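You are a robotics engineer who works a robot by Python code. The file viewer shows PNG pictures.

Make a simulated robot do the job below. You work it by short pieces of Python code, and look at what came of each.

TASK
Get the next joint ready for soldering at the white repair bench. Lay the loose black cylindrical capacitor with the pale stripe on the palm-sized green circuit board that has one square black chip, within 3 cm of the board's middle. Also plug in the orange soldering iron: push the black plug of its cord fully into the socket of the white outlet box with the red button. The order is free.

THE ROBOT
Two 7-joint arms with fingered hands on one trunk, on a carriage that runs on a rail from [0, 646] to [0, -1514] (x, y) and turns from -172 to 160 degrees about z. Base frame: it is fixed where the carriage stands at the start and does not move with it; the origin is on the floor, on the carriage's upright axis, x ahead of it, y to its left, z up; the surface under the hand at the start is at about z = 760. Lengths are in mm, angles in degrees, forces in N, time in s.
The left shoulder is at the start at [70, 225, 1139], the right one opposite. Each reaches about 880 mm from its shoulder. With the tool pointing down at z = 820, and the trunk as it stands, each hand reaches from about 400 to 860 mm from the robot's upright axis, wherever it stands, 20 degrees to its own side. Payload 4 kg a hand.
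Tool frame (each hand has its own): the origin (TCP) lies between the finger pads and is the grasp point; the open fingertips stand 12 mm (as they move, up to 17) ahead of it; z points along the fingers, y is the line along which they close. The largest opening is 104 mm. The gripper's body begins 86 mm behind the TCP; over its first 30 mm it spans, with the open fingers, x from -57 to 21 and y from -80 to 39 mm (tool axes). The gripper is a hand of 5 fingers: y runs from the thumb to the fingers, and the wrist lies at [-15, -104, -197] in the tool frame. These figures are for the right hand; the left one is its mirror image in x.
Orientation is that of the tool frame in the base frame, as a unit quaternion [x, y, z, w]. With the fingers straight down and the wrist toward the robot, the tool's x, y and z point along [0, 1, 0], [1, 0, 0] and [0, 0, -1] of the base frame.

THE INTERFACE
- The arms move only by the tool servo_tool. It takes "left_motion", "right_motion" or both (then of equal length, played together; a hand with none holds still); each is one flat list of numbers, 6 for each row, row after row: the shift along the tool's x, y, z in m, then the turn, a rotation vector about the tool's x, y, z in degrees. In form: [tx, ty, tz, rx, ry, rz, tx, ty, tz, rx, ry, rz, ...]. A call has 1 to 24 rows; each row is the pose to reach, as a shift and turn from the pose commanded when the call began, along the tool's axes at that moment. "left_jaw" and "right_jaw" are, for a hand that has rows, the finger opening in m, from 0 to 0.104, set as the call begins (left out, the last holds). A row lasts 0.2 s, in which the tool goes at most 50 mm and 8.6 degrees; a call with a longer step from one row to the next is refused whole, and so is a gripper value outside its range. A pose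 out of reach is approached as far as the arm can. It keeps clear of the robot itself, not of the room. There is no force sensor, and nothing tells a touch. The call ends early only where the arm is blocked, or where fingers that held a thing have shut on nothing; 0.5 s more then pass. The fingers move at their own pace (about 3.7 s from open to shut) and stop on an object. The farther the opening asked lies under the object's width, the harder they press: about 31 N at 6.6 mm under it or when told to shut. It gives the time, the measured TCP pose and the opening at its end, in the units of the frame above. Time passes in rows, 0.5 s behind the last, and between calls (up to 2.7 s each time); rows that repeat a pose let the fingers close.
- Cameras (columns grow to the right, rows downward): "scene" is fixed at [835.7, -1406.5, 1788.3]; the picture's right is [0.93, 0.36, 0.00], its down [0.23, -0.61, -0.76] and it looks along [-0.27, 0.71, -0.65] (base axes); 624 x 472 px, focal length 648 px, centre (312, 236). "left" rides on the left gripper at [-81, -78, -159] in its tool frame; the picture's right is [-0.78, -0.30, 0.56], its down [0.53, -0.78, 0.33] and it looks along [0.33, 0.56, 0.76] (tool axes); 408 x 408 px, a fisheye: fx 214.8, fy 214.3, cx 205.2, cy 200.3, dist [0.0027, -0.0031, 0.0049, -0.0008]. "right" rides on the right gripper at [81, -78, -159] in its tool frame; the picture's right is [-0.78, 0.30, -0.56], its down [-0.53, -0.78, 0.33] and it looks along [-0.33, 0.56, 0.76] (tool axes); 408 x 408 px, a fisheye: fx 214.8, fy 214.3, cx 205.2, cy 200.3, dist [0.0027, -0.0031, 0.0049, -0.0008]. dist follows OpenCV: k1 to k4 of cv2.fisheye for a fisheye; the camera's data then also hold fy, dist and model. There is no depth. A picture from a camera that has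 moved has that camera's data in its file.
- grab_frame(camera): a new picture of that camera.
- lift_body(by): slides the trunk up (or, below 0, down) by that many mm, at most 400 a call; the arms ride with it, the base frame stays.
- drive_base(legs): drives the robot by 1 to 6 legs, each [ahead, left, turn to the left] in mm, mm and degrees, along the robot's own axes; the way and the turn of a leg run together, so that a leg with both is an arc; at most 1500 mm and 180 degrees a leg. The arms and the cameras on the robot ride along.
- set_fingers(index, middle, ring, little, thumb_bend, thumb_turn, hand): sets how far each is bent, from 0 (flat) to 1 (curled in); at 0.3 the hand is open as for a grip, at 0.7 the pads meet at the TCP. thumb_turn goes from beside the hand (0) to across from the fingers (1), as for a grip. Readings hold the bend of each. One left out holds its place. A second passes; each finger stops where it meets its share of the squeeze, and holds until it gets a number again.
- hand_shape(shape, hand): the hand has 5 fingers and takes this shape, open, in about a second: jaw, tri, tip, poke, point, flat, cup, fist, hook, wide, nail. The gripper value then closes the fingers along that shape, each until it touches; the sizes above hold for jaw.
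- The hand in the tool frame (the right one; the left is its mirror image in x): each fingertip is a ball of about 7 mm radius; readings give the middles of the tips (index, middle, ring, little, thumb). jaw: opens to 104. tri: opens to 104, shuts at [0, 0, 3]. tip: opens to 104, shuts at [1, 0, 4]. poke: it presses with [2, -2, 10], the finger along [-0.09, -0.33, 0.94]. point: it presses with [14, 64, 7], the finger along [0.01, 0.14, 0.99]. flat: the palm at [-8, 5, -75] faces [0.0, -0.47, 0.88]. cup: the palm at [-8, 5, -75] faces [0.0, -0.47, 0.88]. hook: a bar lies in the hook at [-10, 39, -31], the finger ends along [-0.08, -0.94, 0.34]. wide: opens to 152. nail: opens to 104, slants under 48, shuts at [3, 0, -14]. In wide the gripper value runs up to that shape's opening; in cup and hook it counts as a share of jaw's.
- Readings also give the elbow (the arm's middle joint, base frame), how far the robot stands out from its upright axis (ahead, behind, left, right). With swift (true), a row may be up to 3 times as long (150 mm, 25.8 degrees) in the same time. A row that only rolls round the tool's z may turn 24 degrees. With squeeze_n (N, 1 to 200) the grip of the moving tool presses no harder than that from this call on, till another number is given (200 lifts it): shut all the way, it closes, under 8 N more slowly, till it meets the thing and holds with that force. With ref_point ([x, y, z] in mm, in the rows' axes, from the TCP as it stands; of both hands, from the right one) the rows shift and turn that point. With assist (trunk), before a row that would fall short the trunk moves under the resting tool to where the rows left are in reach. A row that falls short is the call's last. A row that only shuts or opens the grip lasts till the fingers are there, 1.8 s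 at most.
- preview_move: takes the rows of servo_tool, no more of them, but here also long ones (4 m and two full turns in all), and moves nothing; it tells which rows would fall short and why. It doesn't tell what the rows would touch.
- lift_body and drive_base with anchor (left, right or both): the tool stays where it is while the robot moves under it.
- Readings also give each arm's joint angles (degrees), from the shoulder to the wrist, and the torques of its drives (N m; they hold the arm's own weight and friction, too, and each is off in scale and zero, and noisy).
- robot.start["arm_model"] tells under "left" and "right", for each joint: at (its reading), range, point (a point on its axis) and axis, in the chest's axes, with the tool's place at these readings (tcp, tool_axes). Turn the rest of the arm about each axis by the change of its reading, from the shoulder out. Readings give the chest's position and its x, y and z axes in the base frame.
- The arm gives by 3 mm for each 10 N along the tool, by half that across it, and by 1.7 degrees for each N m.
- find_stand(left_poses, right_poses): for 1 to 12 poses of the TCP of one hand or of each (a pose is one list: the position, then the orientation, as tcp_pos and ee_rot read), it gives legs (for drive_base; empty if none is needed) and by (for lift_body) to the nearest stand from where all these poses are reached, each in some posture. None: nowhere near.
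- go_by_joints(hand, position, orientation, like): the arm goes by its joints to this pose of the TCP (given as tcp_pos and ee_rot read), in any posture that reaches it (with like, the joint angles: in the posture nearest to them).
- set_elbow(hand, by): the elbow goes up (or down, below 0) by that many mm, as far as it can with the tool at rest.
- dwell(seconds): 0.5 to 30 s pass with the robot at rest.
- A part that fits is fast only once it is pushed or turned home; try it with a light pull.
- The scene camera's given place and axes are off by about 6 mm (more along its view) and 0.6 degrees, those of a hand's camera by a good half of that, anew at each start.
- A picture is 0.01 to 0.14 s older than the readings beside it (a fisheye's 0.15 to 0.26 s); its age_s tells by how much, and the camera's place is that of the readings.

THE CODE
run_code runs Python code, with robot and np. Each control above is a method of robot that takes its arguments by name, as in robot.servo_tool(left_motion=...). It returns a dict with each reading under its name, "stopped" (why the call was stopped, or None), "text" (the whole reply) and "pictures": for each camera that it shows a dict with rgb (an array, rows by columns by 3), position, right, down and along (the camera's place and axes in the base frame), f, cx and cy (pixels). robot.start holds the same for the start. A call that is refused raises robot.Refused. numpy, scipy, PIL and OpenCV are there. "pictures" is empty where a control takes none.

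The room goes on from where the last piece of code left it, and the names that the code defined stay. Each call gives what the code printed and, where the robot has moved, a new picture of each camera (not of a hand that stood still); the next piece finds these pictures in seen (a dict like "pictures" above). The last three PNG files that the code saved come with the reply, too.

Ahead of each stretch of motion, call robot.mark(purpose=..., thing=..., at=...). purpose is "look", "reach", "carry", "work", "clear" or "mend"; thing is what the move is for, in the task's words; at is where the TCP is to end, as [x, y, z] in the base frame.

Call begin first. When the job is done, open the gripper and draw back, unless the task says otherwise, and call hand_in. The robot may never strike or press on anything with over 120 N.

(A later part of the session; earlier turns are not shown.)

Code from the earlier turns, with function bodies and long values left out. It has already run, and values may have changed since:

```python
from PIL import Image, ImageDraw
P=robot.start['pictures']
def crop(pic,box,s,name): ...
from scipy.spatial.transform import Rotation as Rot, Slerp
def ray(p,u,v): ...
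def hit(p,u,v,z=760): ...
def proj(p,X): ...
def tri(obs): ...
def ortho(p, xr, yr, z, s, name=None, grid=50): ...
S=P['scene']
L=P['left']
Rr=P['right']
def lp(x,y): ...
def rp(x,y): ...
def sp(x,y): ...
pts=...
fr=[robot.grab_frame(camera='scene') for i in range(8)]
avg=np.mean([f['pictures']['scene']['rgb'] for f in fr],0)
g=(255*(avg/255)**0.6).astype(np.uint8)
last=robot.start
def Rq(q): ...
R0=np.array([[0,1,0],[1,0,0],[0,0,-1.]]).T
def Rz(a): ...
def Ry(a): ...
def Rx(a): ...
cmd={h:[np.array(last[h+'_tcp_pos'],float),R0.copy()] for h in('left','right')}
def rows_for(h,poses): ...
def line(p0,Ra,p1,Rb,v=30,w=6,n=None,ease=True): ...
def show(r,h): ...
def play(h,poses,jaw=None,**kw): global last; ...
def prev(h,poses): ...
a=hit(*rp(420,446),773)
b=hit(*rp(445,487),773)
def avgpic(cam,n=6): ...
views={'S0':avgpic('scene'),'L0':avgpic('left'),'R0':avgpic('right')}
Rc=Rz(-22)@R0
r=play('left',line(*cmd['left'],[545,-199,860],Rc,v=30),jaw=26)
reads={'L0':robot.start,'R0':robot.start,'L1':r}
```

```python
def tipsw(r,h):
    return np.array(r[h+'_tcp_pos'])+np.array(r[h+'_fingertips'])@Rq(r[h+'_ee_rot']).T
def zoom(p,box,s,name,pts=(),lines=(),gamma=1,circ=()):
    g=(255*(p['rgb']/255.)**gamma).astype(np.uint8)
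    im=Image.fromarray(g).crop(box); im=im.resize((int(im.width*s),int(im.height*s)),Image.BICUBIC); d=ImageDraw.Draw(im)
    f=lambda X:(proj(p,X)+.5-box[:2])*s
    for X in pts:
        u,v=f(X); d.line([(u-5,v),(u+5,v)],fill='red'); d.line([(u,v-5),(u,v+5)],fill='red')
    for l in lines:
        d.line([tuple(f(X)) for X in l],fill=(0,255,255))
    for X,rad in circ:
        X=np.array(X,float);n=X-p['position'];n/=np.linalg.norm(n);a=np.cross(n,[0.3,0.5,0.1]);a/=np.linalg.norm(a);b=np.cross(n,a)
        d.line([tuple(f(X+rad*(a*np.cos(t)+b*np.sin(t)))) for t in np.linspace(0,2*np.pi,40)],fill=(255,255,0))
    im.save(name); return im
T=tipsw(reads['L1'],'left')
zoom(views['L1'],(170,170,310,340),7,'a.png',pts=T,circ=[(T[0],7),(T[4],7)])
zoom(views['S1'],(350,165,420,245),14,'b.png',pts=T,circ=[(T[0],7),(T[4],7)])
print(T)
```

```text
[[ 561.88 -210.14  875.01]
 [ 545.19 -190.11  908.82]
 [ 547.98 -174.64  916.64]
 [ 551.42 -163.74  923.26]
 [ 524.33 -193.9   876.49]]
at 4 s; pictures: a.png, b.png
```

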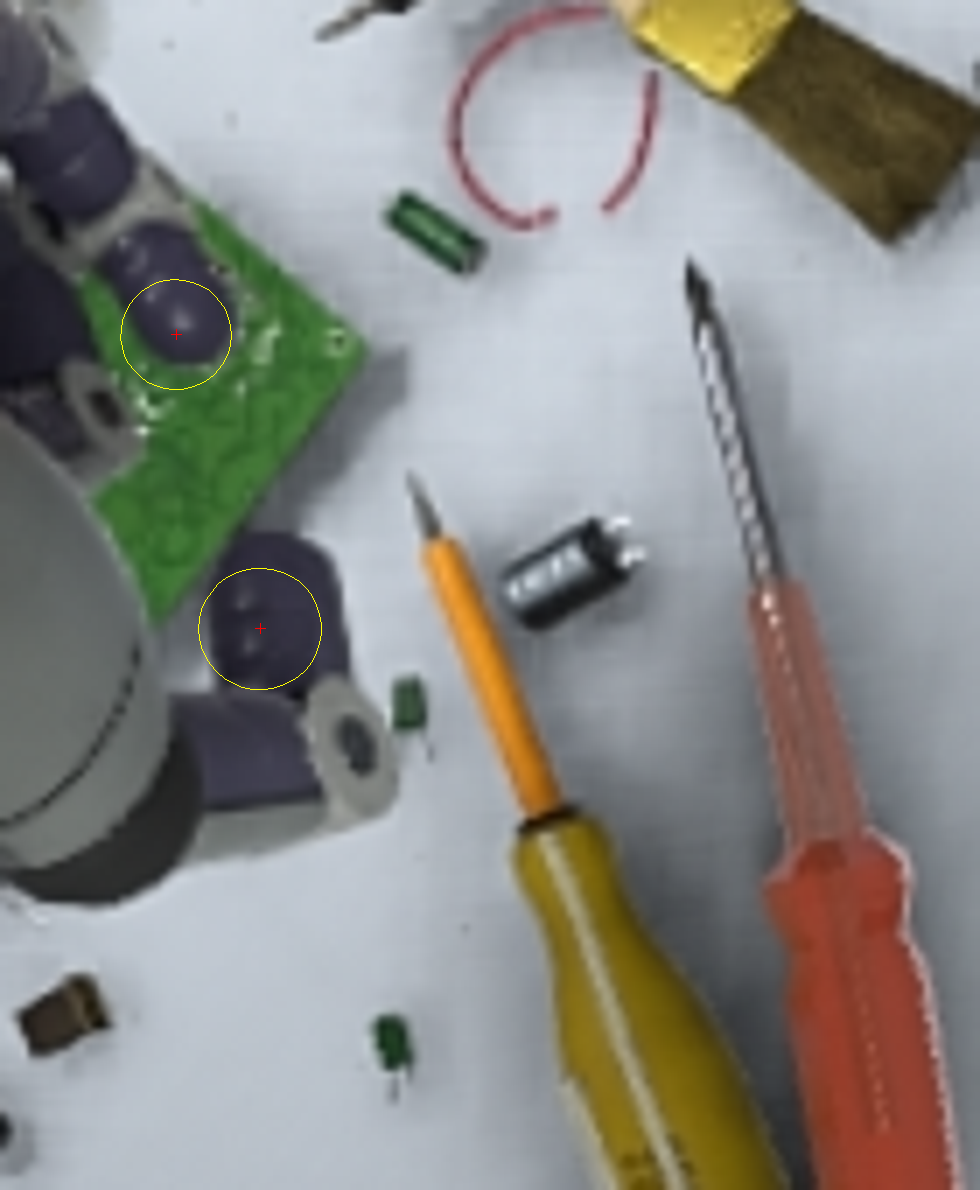

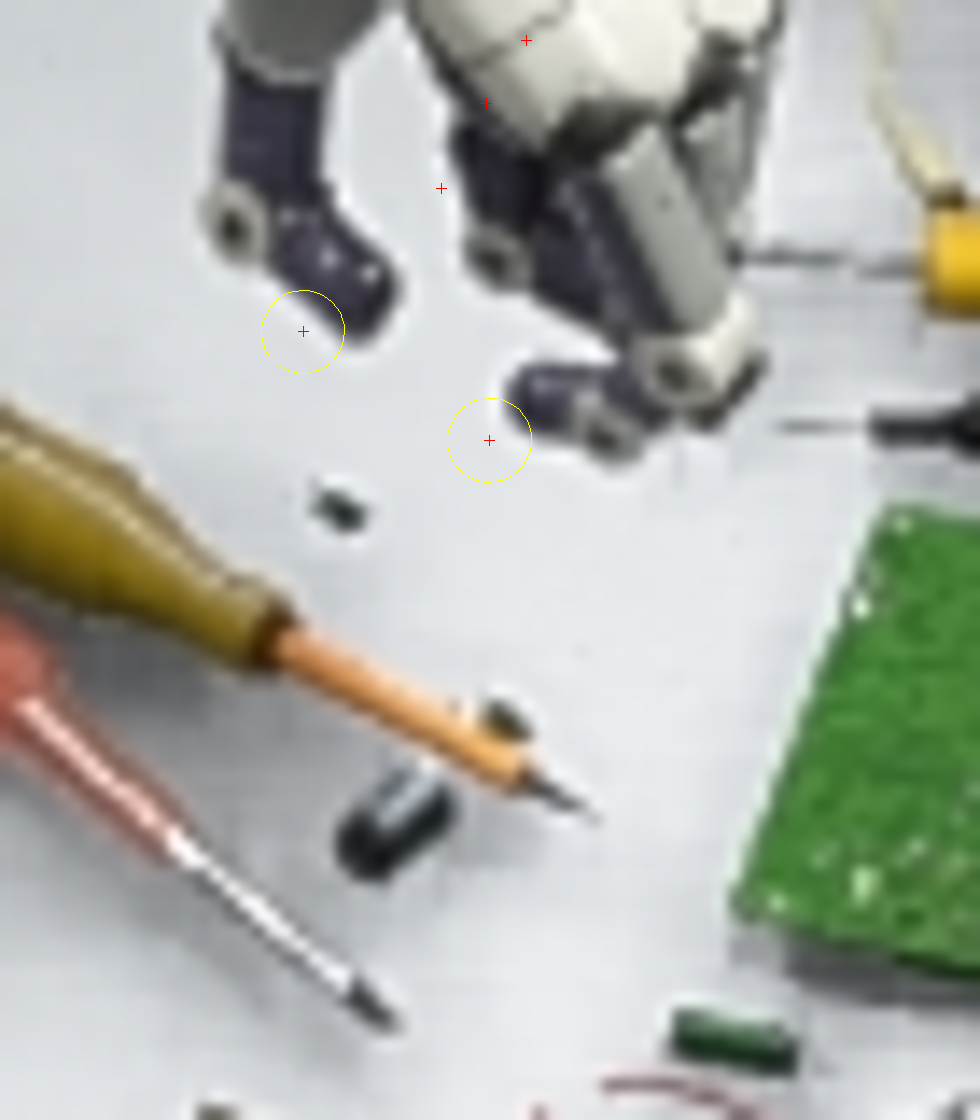

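```python
from scipy.optimize import least_squares
OBS=[]  # (view, name, u, v, sigma)
def add(view,box,s,d,sig=0.5):
    for k,(x,y) in d.items(): OBS.append((view,k,box[0]+x/s-.5,box[1]+y/s-.5,sig))
for k,o in pts.items():
    for vn,(p,u,v) in zip(('L0','R0','S0'),o): OBS.append((vn,k,u,v,0.5))
add('L1',(170,170),7,{'cap':(564,574),'b_nr':(371,347),'ytip':(408,470),'rtip':(689,258),'g1':(392,1042),'g2':(409,704),'gc':(434,233),'br':(64,1014),'yneck':(545,815),'yend':(437,542)})
add('L0',(230,160),6,{'yneck':(591,623),'yend':(578,488),'itip':(582,218),'idot':(968,155),'brush':(803,429),'brush2':(858,390),'bred':(622,85),'stick':(793,108),'pump':(232,712),'pl1':(866,372),'pl2':(938,297)})
add('R0',(0,90),6,{'yneck':(340,467),'yend':(445,412),'itip':(661,338),'idot':(856,642),'brush':(571,582),'brush2':(621,621),'bred':(789,356),'stick':(830,497),'pump':(167,245),'pl1':(637,625),'pl2':(730,666)})
add('S0',(300,130),5,{'yneck':(349,405),'yend':(438,453),'itip':(598,568),'idot':(337,746),'pump':(507,264),'pl2':(287,688)})
add('L1',(0,0),3,{'itip':(645,526),'idot':(952,336),'brush':(892,616),'brush2':(937,563),'bred':(670,426),'stick':(806,382),'pump':(502,995),'pl1':(936,541),'pl2':(978,455)})
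KNOWN={}
KNOWN['L1i']=(T[0],1.5);KNOWN['L1t']=(T[4],2.0)
add('S1',(350,165),14,{'L1i':(543,398),'L1t':(350,292)},0.7)
add('L1',(170,170),7,{'L1i':(183,315),'L1t':(275,600)},1.5)
camof=lambda vn:{'S':0,'L':1,'R':2}[vn[0]]
def corr(p,e):
    q=dict(p); M=np.array([p['right'],p['down'],p['along']]).T
    q['position']=np.array(p['position'])+M@e[:3]
    M2=M@Rot.from_rotvec(e[3:6],degrees=True).as_matrix()
    q['right'],q['down'],q['along']=M2.T
    return q
E=np.zeros((3,6)); VE={}; XP={}
def BA(verbose=True,extra=None):
    global E,VE,XP
    names=sorted({o[1] for o in OBS}); names=[n for n in names if n in KNOWN or sum(o[1]==n for o in OBS)>1]
    obs=[o for o in OBS if o[1] in names]
    vns=sorted({o[0] for o in obs}); 
    X0=[KNOWN[n][0] if n in KNOWN else tri([(views[o[0]],o[2],o[3]) for o in obs if o[1]==n])[0] for n in names]
    nv=len(vns)
    grp={vn:([names.index(o[1]) for o in obs if o[0]==vn],np.array([o[2:5] for o in obs if o[0]==vn])) for vn in vns}
    sg=np.array([[4,4,7,.4,.4,.4],[2.2,2.2,3,.25,.25,.25],[2.2,2.2,3,.25,.25,.25]])
    def f(x):
        e=x[:18].reshape(3,6); ve=x[18:18+6*nv].reshape(nv,6); X=x[18+6*nv:].reshape(-1,3)
        res=[]
        for i,vn in enumerate(vns):
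            p=corr(views[vn],e[camof(vn)]+ve[i]); idx,a=grp[vn]
            res.append(((proj(p,X[idx])-a[:,:2])/a[:,2:]).ravel())
        for i,vn in enumerate(vns):
            res.append(ve[i]/(np.array([.3,.3,.3,.06,.06,.06])*(0.01 if vn[0]=='S' else 1)))
        res.append((e/sg).ravel())
        for n in names:
            if n in KNOWN: res.append((X[names.index(n)]-KNOWN[n][0])/KNOWN[n][1])
        return np.concatenate(res)
    s=least_squares(f,np.concatenate([E.ravel(),np.zeros(6*nv),np.ravel(X0)]),loss='soft_l1',f_scale=1.5,x_scale='jac')
    sd=np.sqrt(np.diag(np.linalg.pinv(s.jac.T@s.jac)))
    E=s.x[:18].reshape(3,6); VE={vn:s.x[18+6*i:24+6*i] for i,vn in enumerate(vns)}
    X=s.x[18+6*nv:].reshape(-1,3); XP=dict(zip(names,X)); sX=sd[18+6*nv:].reshape(-1,3)
    print('E',E,'sd',sd[:18].reshape(3,6),'rms',np.sqrt(np.mean(s.fun**2)))
    if verbose:
        for i,n in enumerate(names):
            if verbose is True or n.startswith(verbose):
                print(n,X[i],sX[i],{o[0]:tuple(np.round(proj(V(o[0]),X[i])-o[2:4],1).tolist()) for o in obs if o[1]==n})
def V(vn): return corr(views[vn],E[camof(vn)]+VE.get(vn,np.zeros(6)))
BA()
TL=tipsw(robot.start,'left');TR=tipsw(robot.start,'right')
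zoom(V('S0'),(230,80,330,150),10,'a.png',circ=[(t,7) for t in TR])
zoom(V('S0'),(370,20,470,90),10,'b.png',circ=[(t,7) for t in TL])
```

```text
E [[-1.1  -0.15 -2.16 -0.33 -0.23 -0.1 ]
 [-1.51  1.12 -4.84 -0.5   0.02  0.21]
 [ 0.92  2.26 -0.18 -0.28  0.1  -0.08]] sd [[3.68 3.69 6.19 0.15 0.14 0.3 ]
 [1.33 1.43 1.79 0.22 0.15 0.16]
 [1.87 2.23 2.24 0.23 0.19 0.18]] rms 0.4242838618048173
L1i [ 562.65 -209.57  874.64] [1.29 1.24 1.33] {'S1': (-0.3, -0.4), 'L1': (0.5, -0.6)}
L1t [ 524.59 -193.54  875.57] [1.39 1.41 1.68] {'S1': (-0.1, -0.4), 'L1': (0.2, -0.4)}
b_fl [682.55 -81.47 771.91] [1.88 2.01 2.6 ] {'L0': (0.2, -0.1), 'R0': (-0.3, -0.2), 'S0': (0.0, 0.1)}
b_fr [ 686.44 -203.34  770.23] [1.81 1.79 2.38] {'L0': (0.1, 0.1), 'R0': (0.0, 0.1), 'S0': (0.2, -0.1)}
b_nl [601.05 -83.4  771.24] [1.76 1.9  2.6 ] {'L0': (-0.0, -0.3), 'R0': (-0.3, -0.1), 'S0': (-0.1, 0.1)}
b_nr [ 604.12 -206.02  770.49] [1.66 1.45 2.21] {'L0': (0.2, 0.2), 'R0': (0.5, 0.0), 'S0': (-0.1, 0.2), 'L1': (-0.3, 0.1)}
br [559.61 -48.97 762.02] [1.69 1.89 2.52] {'L0': (0.1, -0.2), 'R0': (-0.1, 0.1), 'S0': (0.0, 0.1), 'L1': (-0.1, 0.1)}
bred [ 704.84 -304.55  763.64] [2.86 1.68 3.48] {'L0': (-0.1, 0.1), 'R0': (0.0, -0.0), 'L1': (0.0, -0.0)}
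brush [ 531.68 -283.17  767.17] [2.09 1.46 4.7 ] {'L0': (-0.3, -0.0), 'R0': (-0.7, 0.2), 'L1': (0.1, -0.3)}
brush2 [ 530.89 -313.47  763.45] [1.99 1.64 4.53] {'L0': (-0.0, 0.3), 'R0': (-0.2, 0.5), 'L1': (-0.3, -0.2)}
cap [ 541.58 -199.67  767.46] [1.55 1.39 2.33] {'L0': (0.0, 0.0), 'R0': (0.1, -0.2), 'S0': (-0.1, 0.1), 'L1': (-0.0, 0.0)}
g1 [ 504.42 -109.63  761.85] [1.55 1.67 2.6 ] {'L0': (0.2, 0.0), 'R0': (-0.1, -0.2), 'S0': (-0.0, 0.2), 'L1': (-0.1, 0.0)}
g2 [ 550.47 -158.91  762.1 ] [1.59 1.49 2.39] {'L0': (0.1, 0.2), 'R0': (0.2, 0.1), 'S0': (-0.0, 0.1), 'L1': (-0.1, 0.0)}
gc [ 612.82 -231.93  764.65] [1.66 1.43 2.17] {'L0': (0.1, 0.1), 'R0': (0.1, 0.0), 'S0': (0.2, -0.1), 'L1': (0.0, 0.0)}
idot [ 579.12 -410.05  781.93] [1.67 1.53 2.02] {'L0': (0.1, 0.2), 'R0': (0.0, 0.1), 'S0': (-0.0, 0.0), 'L1': (-0.2, -0.1)}
itip [ 657.88 -249.53  780.31] [1.74 1.5  2.1 ] {'L0': (-0.3, 0.1), 'R0': (-0.1, 0.1), 'S0': (0.2, -0.2), 'L1': (0.2, -0.2)}
pl1 [ 535.29 -320.58  766.25] [1.97 1.64 4.21] {'L0': (0.1, -0.0), 'R0': (0.3, -0.4), 'L1': (0.1, 0.2)}
pl2 [ 542.22 -366.18  765.76] [1.59 1.44 2.12] {'L0': (0.0, 0.1), 'R0': (-0.1, -0.0), 'S0': (-0.1, 0.1), 'L1': (-0.1, -0.1)}
pump [550.86 -14.09 768.03] [1.71 2.02 2.54] {'L0': (0.0, -0.0), 'R0': (0.0, 0.3), 'S0': (0.1, 0.1), 'L1': (-0.2, 0.1)}
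rtip [ 559.23 -258.87  773.26] [1.57 1.35 2.19] {'L0': (0.2, -0.2), 'R0': (0.1, -0.5), 'S0': (-0.0, 0.1), 'L1': (0.1, 0.2)}
stick [ 649.53 -364.76  759.26] [2.59 1.88 3.65] {'L0': (-0.1, 0.2), 'R0': (0.1, 0.5), 'L1': (-0.3, -0.1)}
yend [ 562.14 -189.01  775.38] [1.58 1.41 2.26] {'L1': (0.0, -0.1), 'L0': (-0.1, -0.3), 'R0': (-0.3, 0.1), 'S0': (-0.1, -0.1)}
yneck [ 510.71 -168.05  775.74] [1.51 1.44 2.47] {'L1': (-0.0, 0.1), 'L0': (0.0, -0.2), 'R0': (-0.0, 0.5), 'S0': (0.3, -0.2)}
ytip [ 575.92 -194.71  775.52] [1.61 1.45 2.25] {'L0': (-0.0, -0.2), 'R0': (0.7, -0.8), 'S0': (-0.1, -0.0), 'L1': (0.3, 0.4)}
at 4 s; pictures: a.png, b.png
```

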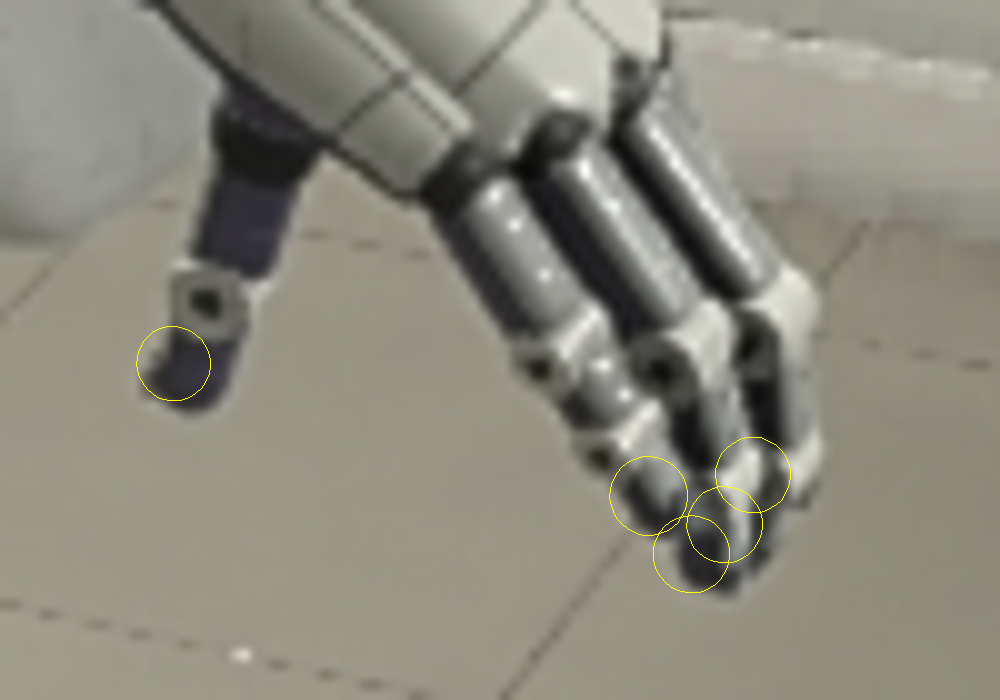

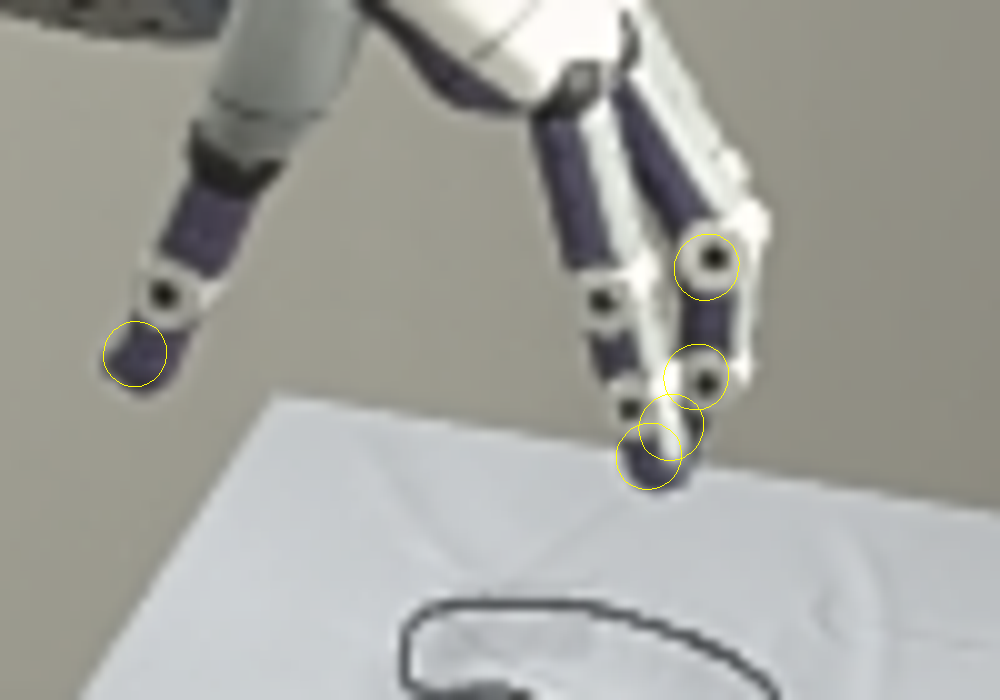

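```python
Rc=Rz(-21)@R0
capg=np.array([541.6,-199.7,767])+Rc@np.array([-1.5,0,0])
tg=capg-Rc@np.array([-2.5,-0.5,-14]); print(tg)
r=play('left',line(*cmd['left'],tg+[0,1,24],Rc,n=5),jaw=24)
views['L2']=avgpic('left'); views['S2']=avgpic('scene'); reads['L2']=r
T=tipsw(r,'left'); print(T)
zoom(V('L2'),(150,130,290,300),7,'a.png',pts=[XP['cap'],XP['g1'],XP['gc'],XP['rtip'],XP['yneck']],circ=[(T[0],7),(T[4],7)],lines=[[T[0],[*T[0][:2],767],[*T[4][:2],767],T[4]]])
zoom(V('S2'),(350,175,420,245),14,'b.png',circ=[(T[0],7),(T[4],7)],lines=[[T[0],[*T[0][:2],767],[*T[4][:2],767],T[4]]])
```

```text
[ 542.43 -198.95  753.  ]
t 5.0 stop None pos [543.9, -196.3, 775.5] q [0.825, 0.565, 0.002, -0.001] w 24.7
 cmd [ 542.43 -197.95  777.  ] roterr [ 0.22 -0.12 -0.19]
 j [68.8, -7.0, -92.9, 72.2, 35.5, -67.1, 68.6] tq [9.44, -2.7, 7.47, 0.62, -1.04, 0.3, 0.05] elb [382.8, 161.1, 1016.1] chest [-0.9, -0.3, 1137.6]
 tips [[-2.9, 19.4, -13.6], [9.5, -3.7, -47.3], [24.9, -6.9, -55.1], [36.3, -7.8, -61.7], [-2.0, -20.6, -15.5]]
noise 11.34374591055574
noise 1.0823735412686608
[[ 560.91 -206.07  789.1 ]
 [ 543.78 -186.29  822.84]
 [ 546.35 -170.81  830.71]
 [ 549.61 -159.88  837.36]
 [ 523.94 -190.78  790.98]]
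at 5 s; pictures: scene, left, a.png, b.png
```

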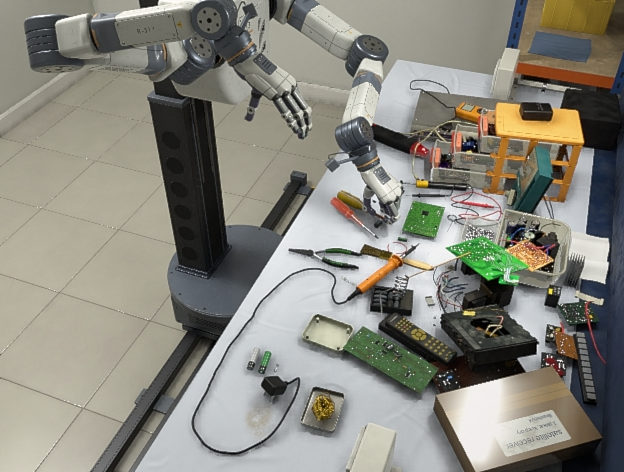

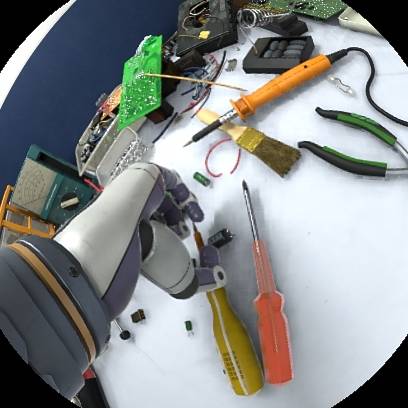

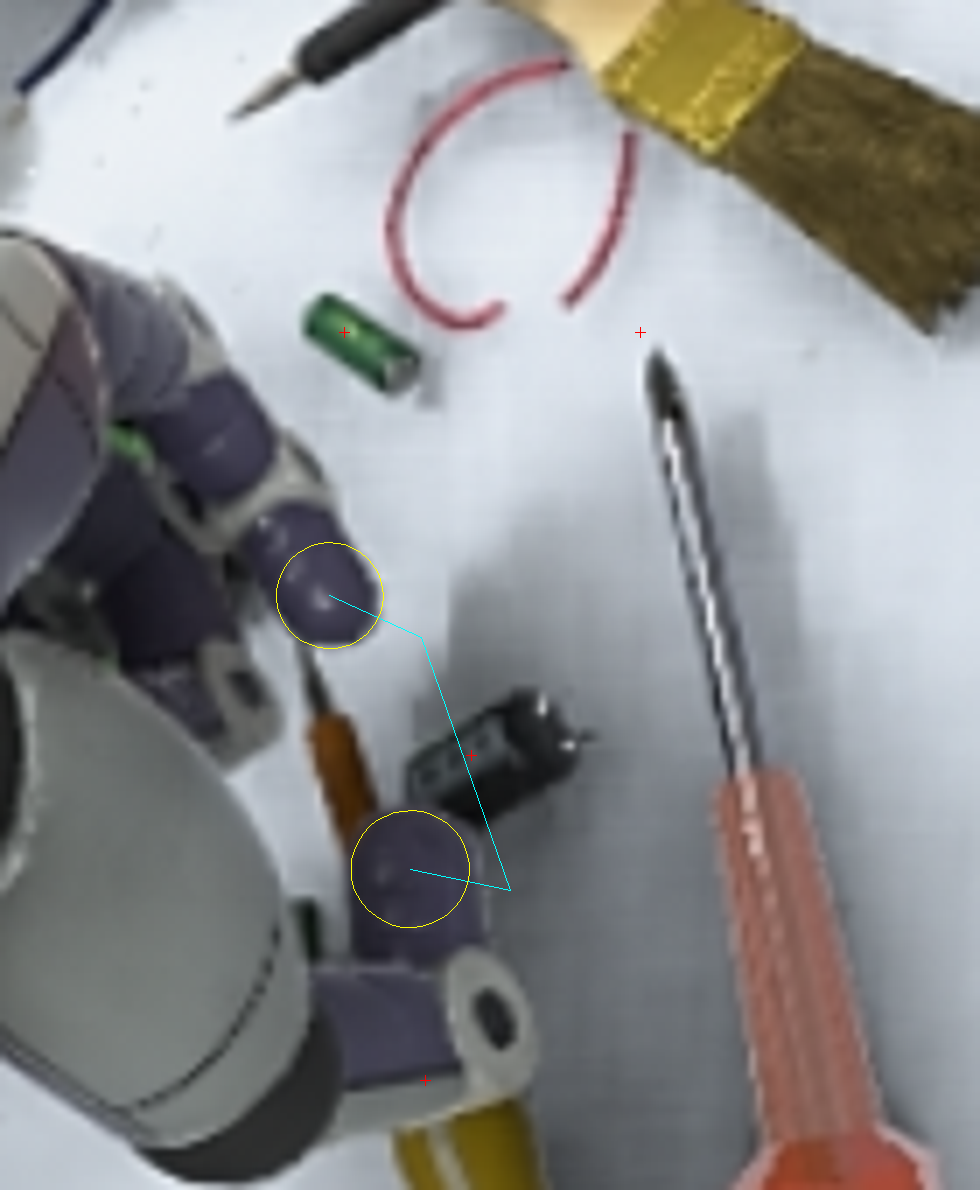

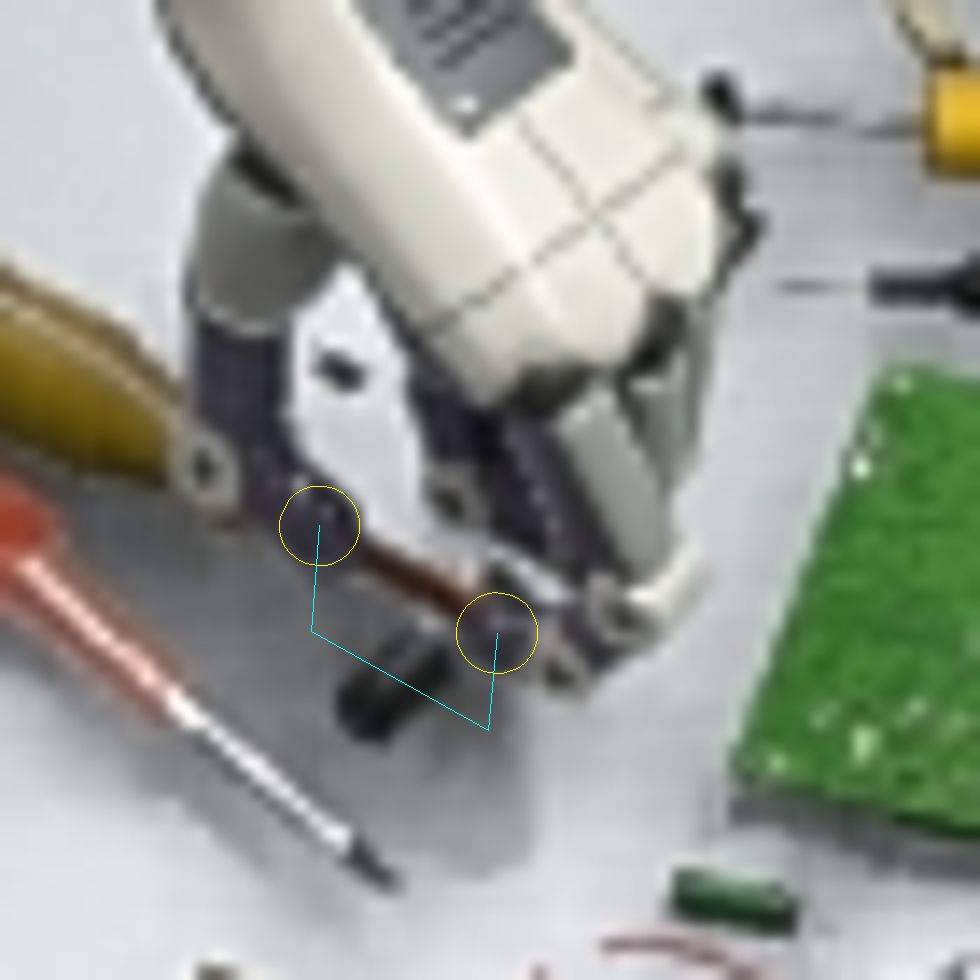

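```python
def camtool(p,r,h):
    R=Rq(r[h+'_ee_rot']); return R.T@(p['position']-np.array(r[h+'_tcp_pos'])), R.T@np.array([p['right'],p['down'],p['along']]).T
for vn in('L0','L1','L2'): print(vn,views[vn]['position'],reads[vn]['pictures']['left']['position'],camtool(views[vn],reads[vn],'left')[0])
print(seen['left']['position'],seen['left']['along'],views['L2']['along'])
views['L2']=avgpic('left'); print(views['L2']['position'])
print(open('now.json').read()[:1500])
print(robot.grab_frame(camera='left')['text'])
zoom(V('L2'),(100,60,380,360),4,'a.png',pts=list(XP.values()))
```

```text
L0 [ 476.9 -170.2 1315.2] [ 476.9 -170.2 1315.2] [ -81.9  -77.3 -160.3]
Traceback (most recent call last):
  File "code9", line 4, in <module>
    for vn in('L0','L1','L2'): print(vn,views[vn]['position'],reads[vn]['pictures']['left']['position'],camtool(views[vn],reads[vn],'left')[0])
                                                              ~~~~~~~~~~~~~~~~~~~~~^^^^^^^^
KeyError: 'left'
at 5 s; pictures: none, as the robot has not moved
```

```python
for vn in('L0','L1','L2'): print(vn,views[vn]['position'],camtool(views[vn],reads[vn],'left'))
print(seen['left']['position'],seen['left']['along'],views['L2']['along'])
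views['L2']=avgpic('left'); print(views['L2']['position'])
print(robot.grab_frame(camera='left')['text'])
zoom(V('L2'),(100,60,380,360),4,'a.png',pts=list(XP.values()))
```

```text
L0 [ 476.9 -170.2 1315.2] (array([ -81.9,  -77.3, -160.3]), array([[-0.78,  0.54,  0.33],
       [-0.3 , -0.78,  0.56],
       [ 0.56,  0.33,  0.76]]))
L1 [ 443.5 -247.6 1019.7] (array([ -81.65,  -77.17, -157.91]), array([[-0.78,  0.53,  0.33],
       [-0.3 , -0.78,  0.56],
       [ 0.56,  0.33,  0.76]]))
L2 [ 441.2 -246.1  935.3] (array([ -82.85,  -77.66, -160.22]), array([[-0.78,  0.54,  0.33],
       [-0.3 , -0.78,  0.56],
       [ 0.56,  0.33,  0.76]]))
[ 441.2 -246.1  935.3] [ 0.64  0.11 -0.76] [ 0.64  0.11 -0.76]
noise 6.769724159887361
[ 441.2 -246.1  935.3]
taken
at 5 s; pictures: a.png
```

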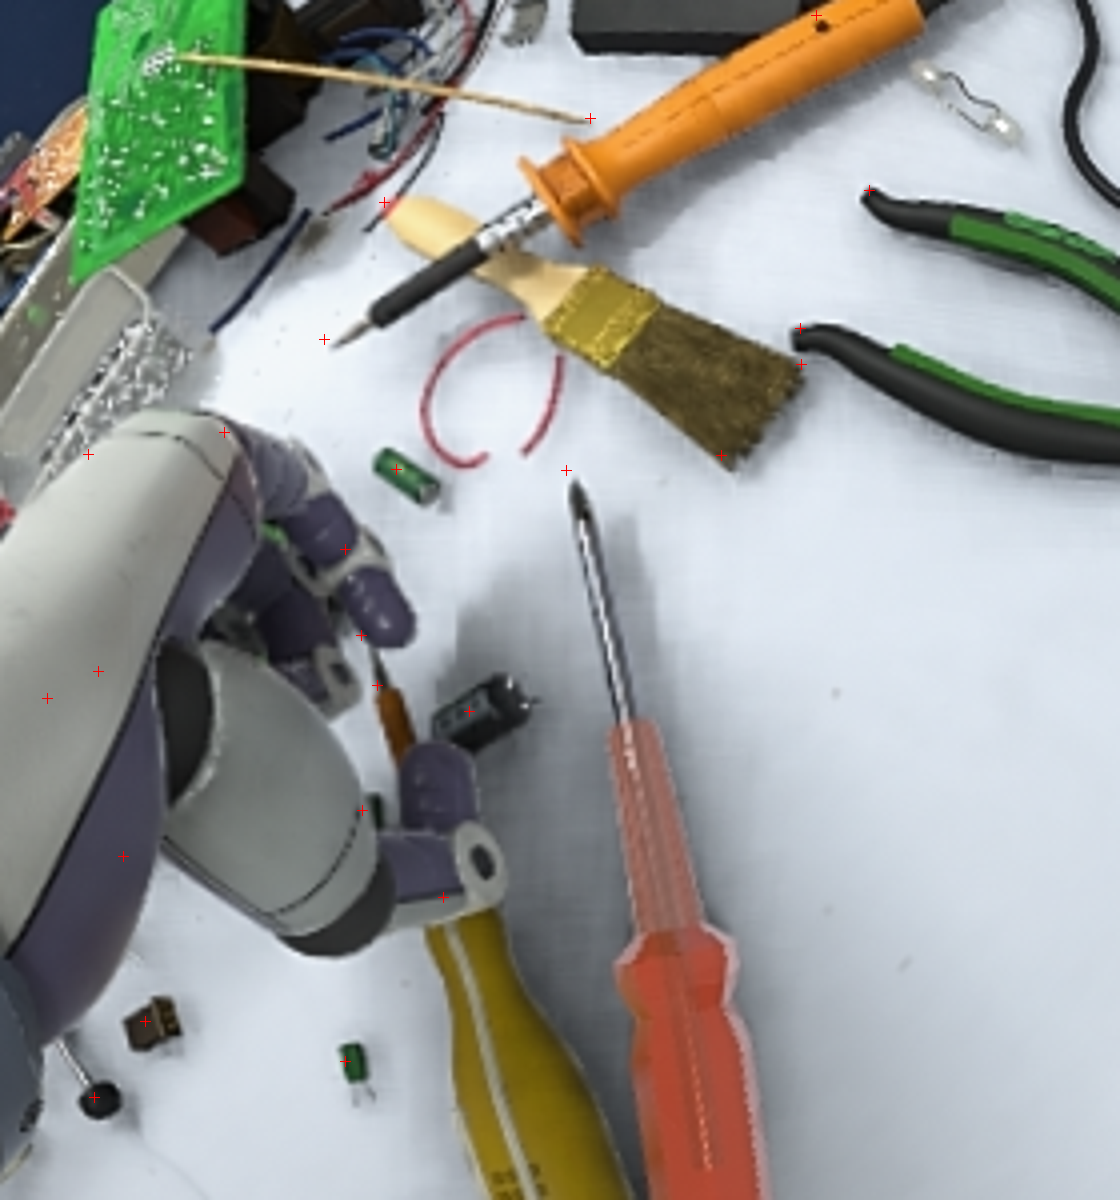

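```python
import inspect
add('L2',(100,60),4,{'cap':(482,713),'gc':(407,476),'rtip':(574,480),'itip':(332,347),'idot':(822,26),'stick':(591,121),'g1':(353,1061),'br':(152,1023),'pump':(100,1099),'yend':(388,692),'bred':(390,209),'pl1':(803,336),'pl2':(872,198)},0.7)
VS=np.array([.9,.9,.9,.15,.15,.15])
def BA(verbose=True):
    global E,VE,XP
    names=sorted({o[1] for o in OBS}); names=[n for n in names if n in KNOWN or sum(o[1]==n for o in OBS)>1]
    obs=[o for o in OBS if o[1] in names]
    vns=sorted({o[0] for o in obs}); 
    X0=[KNOWN[n][0] if n in KNOWN else tri([(views[o[0]],o[2],o[3]) for o in obs if o[1]==n])[0] for n in names]
    nv=len(vns)
    grp={vn:([names.index(o[1]) for o in obs if o[0]==vn],np.array([o[2:5] for o in obs if o[0]==vn])) for vn in vns}
    sg=np.array([[4,4,7,.4,.4,.4],[2.2,2.2,3,.25,.25,.25],[2.2,2.2,3,.25,.25,.25]])
    def f(x):
        e=x[:18].reshape(3,6); ve=x[18:18+6*nv].reshape(nv,6); X=x[18+6*nv:].reshape(-1,3)
        res=[]
        for i,vn in enumerate(vns):
            p=corr(views[vn],e[camof(vn)]+ve[i]); idx,a=grp[vn]
            res.append(((proj(p,X[idx])-a[:,:2])/a[:,2:]).ravel())
        for i,vn in enumerate(vns):
            res.append(ve[i]/(VS*(0.01 if vn[0]=='S' else 1)))
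        res.append((e/sg).ravel())
        for n in names:
            if n in KNOWN: res.append((X[names.index(n)]-KNOWN[n][0])/KNOWN[n][1])
        return np.concatenate(res)
    s=least_squares(f,np.concatenate([E.ravel(),np.zeros(6*nv),np.ravel(X0)]),loss='soft_l1',f_scale=1.5,x_scale='jac')
    sd=np.sqrt(np.diag(np.linalg.pinv(s.jac.T@s.jac)))
    E=s.x[:18].reshape(3,6); VE={vn:s.x[18+6*i:24+6*i] for i,vn in enumerate(vns)}
    X=s.x[18+6*nv:].reshape(-1,3); XP=dict(zip(names,X)); sX=sd[18+6*nv:].reshape(-1,3)
    print('E',E,'sd',sd[:18].reshape(3,6),'rms',np.sqrt(np.mean(s.fun**2)))
    print({k:v for k,v in VE.items() if k[0]!='S'})
    if verbose:
        for i,n in enumerate(names):
            if verbose is True or n.startswith(verbose):
                print(n,X[i],sX[i],{o[0]:tuple(np.round(proj(V(o[0]),X[i])-o[2:4],1).tolist()) for o in obs if o[1]==n})
KNOWN['L2i']=(T[0],1.8);KNOWN['L2t']=(T[4],2.2)
add('L2',(150,130),7,{'L2i':(327,595),'L2t':(415,872)},1.0)
KNOWN['stick']=(np.array([650,-365,761.]),np.array([50,50,2.5]))
BA(('cap','g','L','y','st','b_'))
p=V('L2');print(hit(p,150+327/7-.5,130+595/7-.5,T[0][2]),hit(p,150+415/7-.5,130+872/7-.5,T[4][2]))
```

```text
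E [[-1.35  0.42 -4.62 -0.34 -0.24 -0.1 ]
 [-1.15  1.19 -5.39 -0.4  -0.02  0.18]
 [ 0.81  2.34 -0.24 -0.24  0.08 -0.09]] sd [[3.72 3.7  6.59 0.14 0.15 0.29]
 [1.28 1.34 1.8  0.23 0.18 0.18]
 [1.9  2.31 2.32 0.23 0.2  0.2 ]] rms 0.4473980752551226
{'L0': array([ 0.34,  0.38,  0.22, -0.08,  0.05,  0.08]), 'L1': array([ 0.3 ,  0.24,  0.27, -0.09,  0.  , -0.01]), 'L2': array([-1.01, -0.44, -0.98,  0.06, -0.06, -0.01]), 'R0': array([ 0.13,  0.33, -0.02, -0.08,  0.03, -0.03])}
L1i [ 562.44 -209.76  874.16] [1.22 1.17 1.36] {'S1': (-0.3, -0.6), 'L1': (0.3, -0.7)}
L1t [ 524.29 -193.7   874.91] [1.33 1.34 1.75] {'S1': (-0.1, -0.5), 'L1': (0.0, -0.6)}
L2i [ 561.97 -205.94  789.99] [1.55 1.19 1.67] {'L2': (0.3, 0.2)}
L2t [ 524.21 -190.67  791.17] [1.48 1.3  1.94] {'L2': (0.1, 0.0)}
b_fl [682.59 -81.49 770.63] [1.8  1.91 2.49] {'L0': (0.2, -0.1), 'R0': (-0.2, -0.2), 'S0': (0.0, 0.1)}
b_fr [ 686.46 -203.59  768.97] [1.74 1.66 2.25] {'L0': (0.1, 0.1), 'R0': (0.1, 0.1), 'S0': (0.2, -0.1)}
b_nl [600.93 -83.4  769.94] [1.67 1.82 2.5 ] {'L0': (-0.0, -0.3), 'R0': (-0.3, -0.1), 'S0': (-0.1, 0.1)}
b_nr [ 604.04 -206.22  769.31] [1.57 1.31 2.07] {'L0': (0.1, 0.2), 'R0': (0.6, 0.0), 'S0': (-0.1, 0.1), 'L1': (-0.2, 0.1)}
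cap [ 541.36 -200.18  765.85] [1.47 1.21 2.17] {'L0': (0.1, -0.0), 'R0': (0.2, -0.1), 'S0': (-0.2, 0.3), 'L1': (0.3, -0.1), 'L2': (-0.8, 0.5)}
g1 [ 504.16 -109.63  760.49] [1.44 1.58 2.34] {'L0': (0.2, 0.0), 'R0': (-0.0, -0.2), 'S0': (-0.0, 0.2), 'L1': (-0.1, -0.1), 'L2': (-0.0, 0.3)}
g2 [ 550.24 -158.96  760.79] [1.49 1.38 2.28] {'L0': (0.1, 0.2), 'R0': (0.2, 0.1), 'S0': (-0.0, 0.1), 'L1': (-0.1, -0.0)}
gc [ 612.75 -232.24  763.03] [1.58 1.24 1.93] {'L0': (0.1, 0.1), 'R0': (0.1, 0.1), 'S0': (0.1, 0.1), 'L1': (0.2, 0.1), 'L2': (-0.5, -0.1)}
stick [ 648.11 -364.31  761.29] [1.95 1.6  1.93] {'L0': (0.0, 0.3), 'R0': (-0.0, 0.2), 'L1': (-0.6, -0.4), 'L2': (0.6, 0.3)}
yend [ 561.93 -188.99  773.49] [1.49 1.23 2.03] {'L1': (0.2, 0.1), 'L0': (-0.2, -0.2), 'R0': (-0.4, 0.2), 'S0': (-0.1, 0.1), 'L2': (-0.4, -0.3)}
yneck [ 510.37 -168.11  774.43] [1.42 1.34 2.37] {'L1': (-0.0, 0.0), 'L0': (0.0, -0.2), 'R0': (-0.1, 0.5), 'S0': (0.3, -0.2)}
ytip [ 575.77 -194.88  774.3 ] [1.52 1.32 2.13] {'L0': (-0.1, -0.2), 'R0': (0.7, -0.8), 'S0': (-0.1, -0.1), 'L1': (0.3, 0.4)}
[ 563.17 -205.59  789.1 ] [ 524.39 -190.56  790.98]
at 5 s; pictures: none, as the robot has not moved
```

```python
tg=cmd['left'][0]+[-1.3,-2.4,-24.3]
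robot.mark(purpose='reach',thing='black cylindrical capacitor with the pale stripe',at=[float(x) for x in tg])
r=play('left',line(*cmd['left'],tg,Rc,n=4))
r=play('left',[(tg,Rc)]*2,jaw=0,squeeze_n=5)
views['L3']=avgpic('left'); views['S3']=avgpic('scene'); reads['L3']=r
T=tipsw(r,'left'); print(T)
zoom(V('L3'),(150,160,280,310),7,'a.png',gamma=.7)
zoom(V('S3'),(350,185,420,245),14,'b.png',gamma=.7)
```

```text
t 6.3 stop None pos [541.9, -201.0, 753.3] q [0.825, 0.565, 0.003, -0.002] w 24.8
 cmd [ 541.13 -200.35  752.7 ] roterr [ 0.38 -0.15 -0.19]
 j [66.6, -8.0, -93.9, 69.6, 33.5, -65.1, 69.0] tq [8.09, -3.37, 6.76, 0.7, -0.84, 0.2, 0.13] elb [374.1, 157.1, 1002.6] chest [-1.1, 0.0, 1137.6]
 tips [[-3.4, 19.5, -13.9], [9.5, -3.7, -47.3], [24.9, -6.9, -55.1], [36.3, -7.8, -61.7], [-2.0, -20.6, -15.5]]
t 7.8 stop None pos [541.7, -201.0, 752.8] q [0.825, 0.565, 0.003, -0.002] w 9.9
 cmd [ 541.13 -200.35  752.7 ] roterr [ 0.38 -0.15 -0.19]
 j [66.5, -8.0, -93.9, 69.6, 33.5, -65.1, 69.0] tq [8.93, -3.74, 6.41, 0.62, -0.91, 0.14, 0.11] elb [374.1, 157.1, 1002.6] chest [-1.0, -0.2, 1137.6]
 tips [[-4.3, 11.6, -13.2], [9.3, -4.3, -53.0], [24.8, -7.2, -60.4], [36.6, -8.0, -67.8], [-3.0, -13.6, -15.0]]
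noise 6.8412654269752275
noise 1.0811886653107496
[[ 550.93 -209.29  765.97]
 [ 540.91 -191.13  805.87]
 [ 543.79 -175.68  813.38]
 [ 547.29 -164.44  820.86]
 [ 527.89 -198.98  767.78]]
at 8 s; pictures: scene, left, a.png, b.png
```

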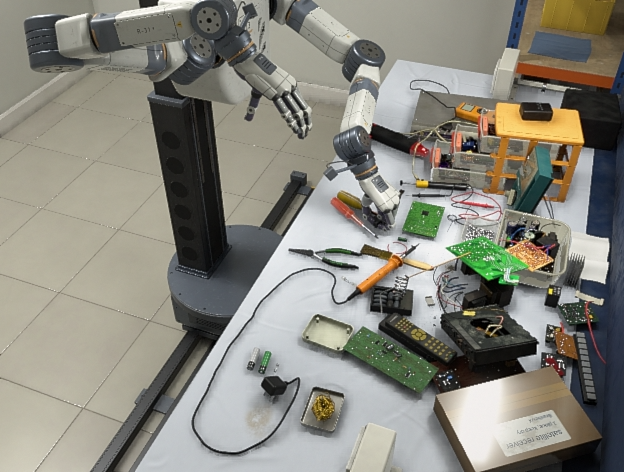

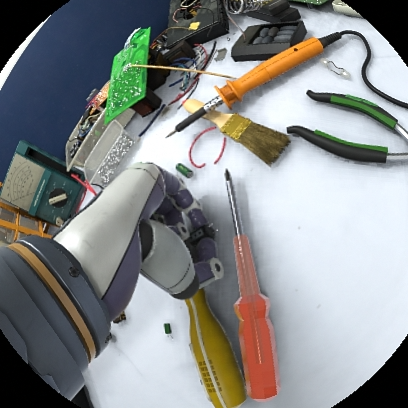

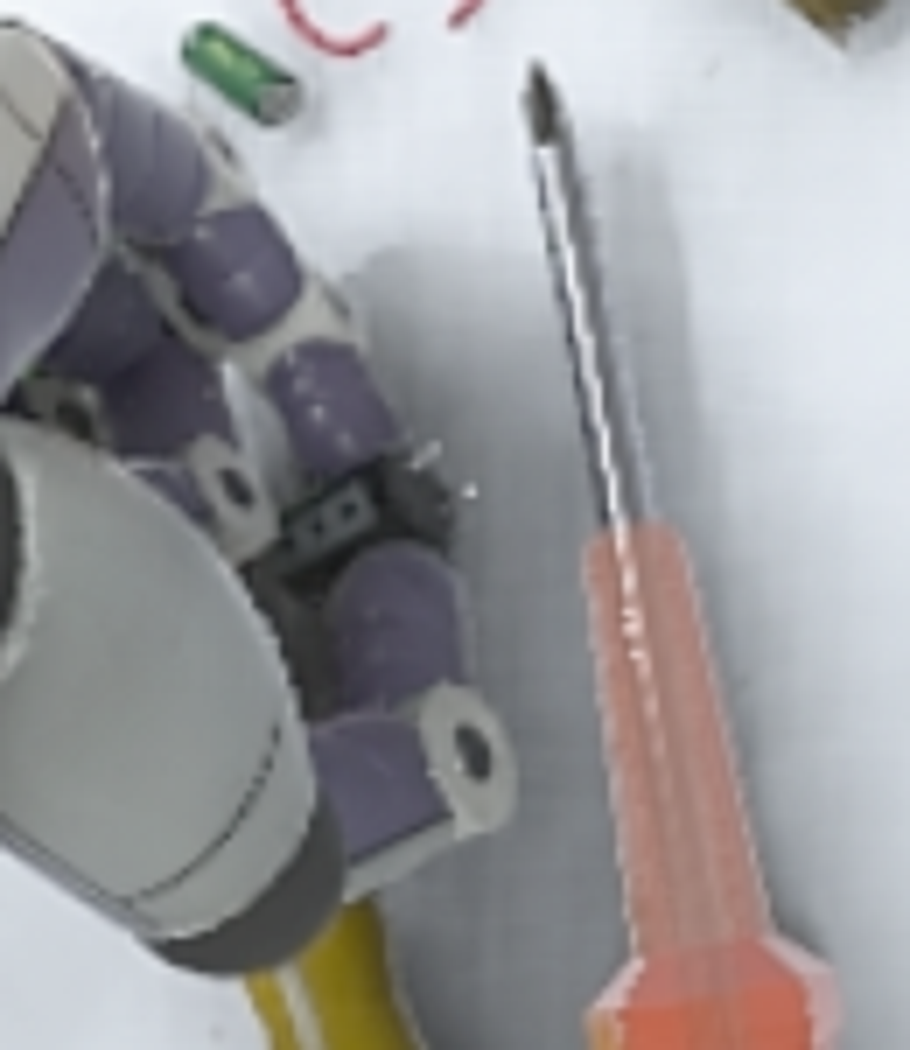

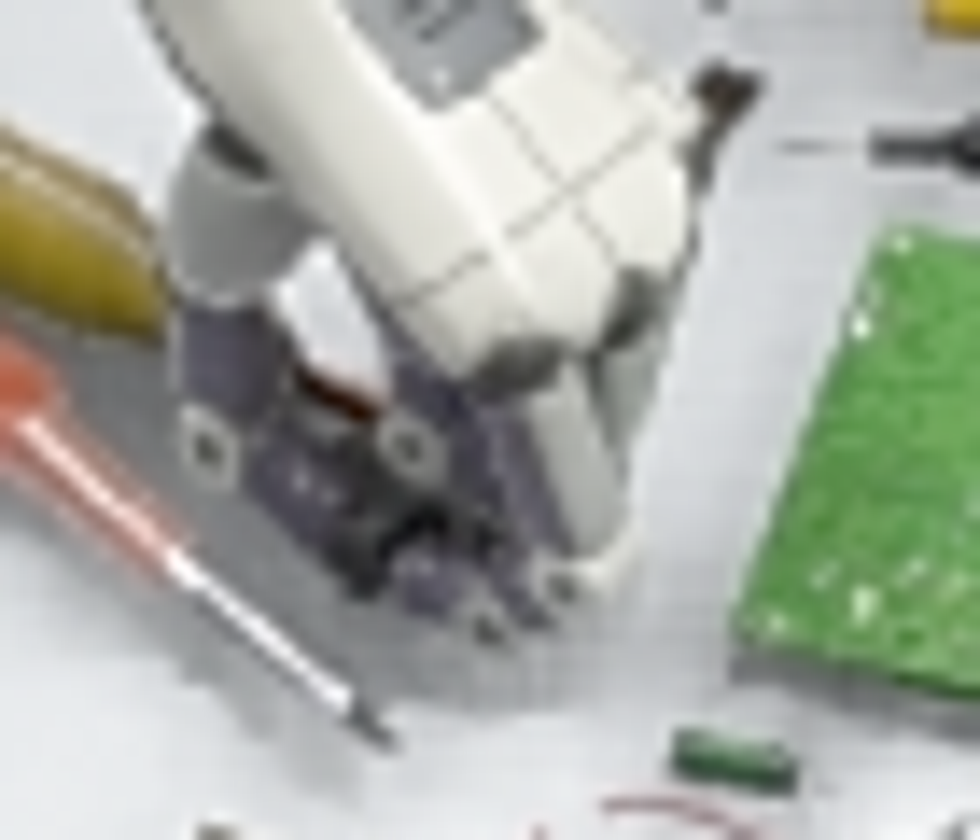

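```python
g0=cmd['left'][0].copy()
place=np.array([644.,-148,763.3])
robot.mark(purpose='carry',thing='black cylindrical capacitor with the pale stripe',at=[float(x) for x in place])
ps=[(g0+[0,0,8*i],Rc) for i in range(1,5)]
a=g0+[0,0,32]; b=place+[0,0,14]
for s in np.linspace(0,1,9)[1:]:
    e=3*s*s-2*s**3
    p=a+(b-a)*e; p[2]=a[2]+(b[2]-a[2])*s+16*np.sin(np.pi*s); ps.append((p,Rc))
r=play('left',ps)
views['L4']=avgpic('left'); views['S4']=avgpic('scene'); reads['L4']=r
T=tipsw(r,'left'); print(T)
bd=[XP[k] for k in('b_nl','b_fl','b_fr','b_nr','b_nl')]
zoom(V('L4'),(130,130,330,350),5,'a.png',gamma=.7,lines=[bd])
zoom(V('S4'),(350,175,460,255),10,'b.png',gamma=.7,circ=[(T[0],7),(T[4],7)])
```

```text
t 10.6 stop None pos [643.8, -147.5, 777.9] q [0.823, 0.569, 0.0, 0.001] w 9.8
 cmd [ 644.  -148.   777.3] roterr [-0.09 -0.06  0.32]
 j [70.5, -5.0, -88.8, 56.1, 43.2, -55.6, 52.6] tq [10.76, -1.64, 5.99, 0.64, -0.91, 0.33, 0.12] elb [388.4, 173.9, 1026.5] chest [-0.9, -0.3, 1138.2]
 tips [[-4.3, 11.6, -13.2], [8.4, -2.1, -56.9], [24.7, -6.2, -63.6], [36.0, -5.2, -68.9], [-3.0, -13.6, -15.0]]
noise 1.3608120984847787
noise 1.08475034730408
[[ 653.12 -155.6   791.12]
 [ 644.74 -138.81  834.79]
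 [ 646.65 -122.1   841.46]
 [ 651.57 -111.87  846.75]
 [ 630.   -145.48  792.88]]
at 11 s; pictures: scene, left, a.png, b.png
```

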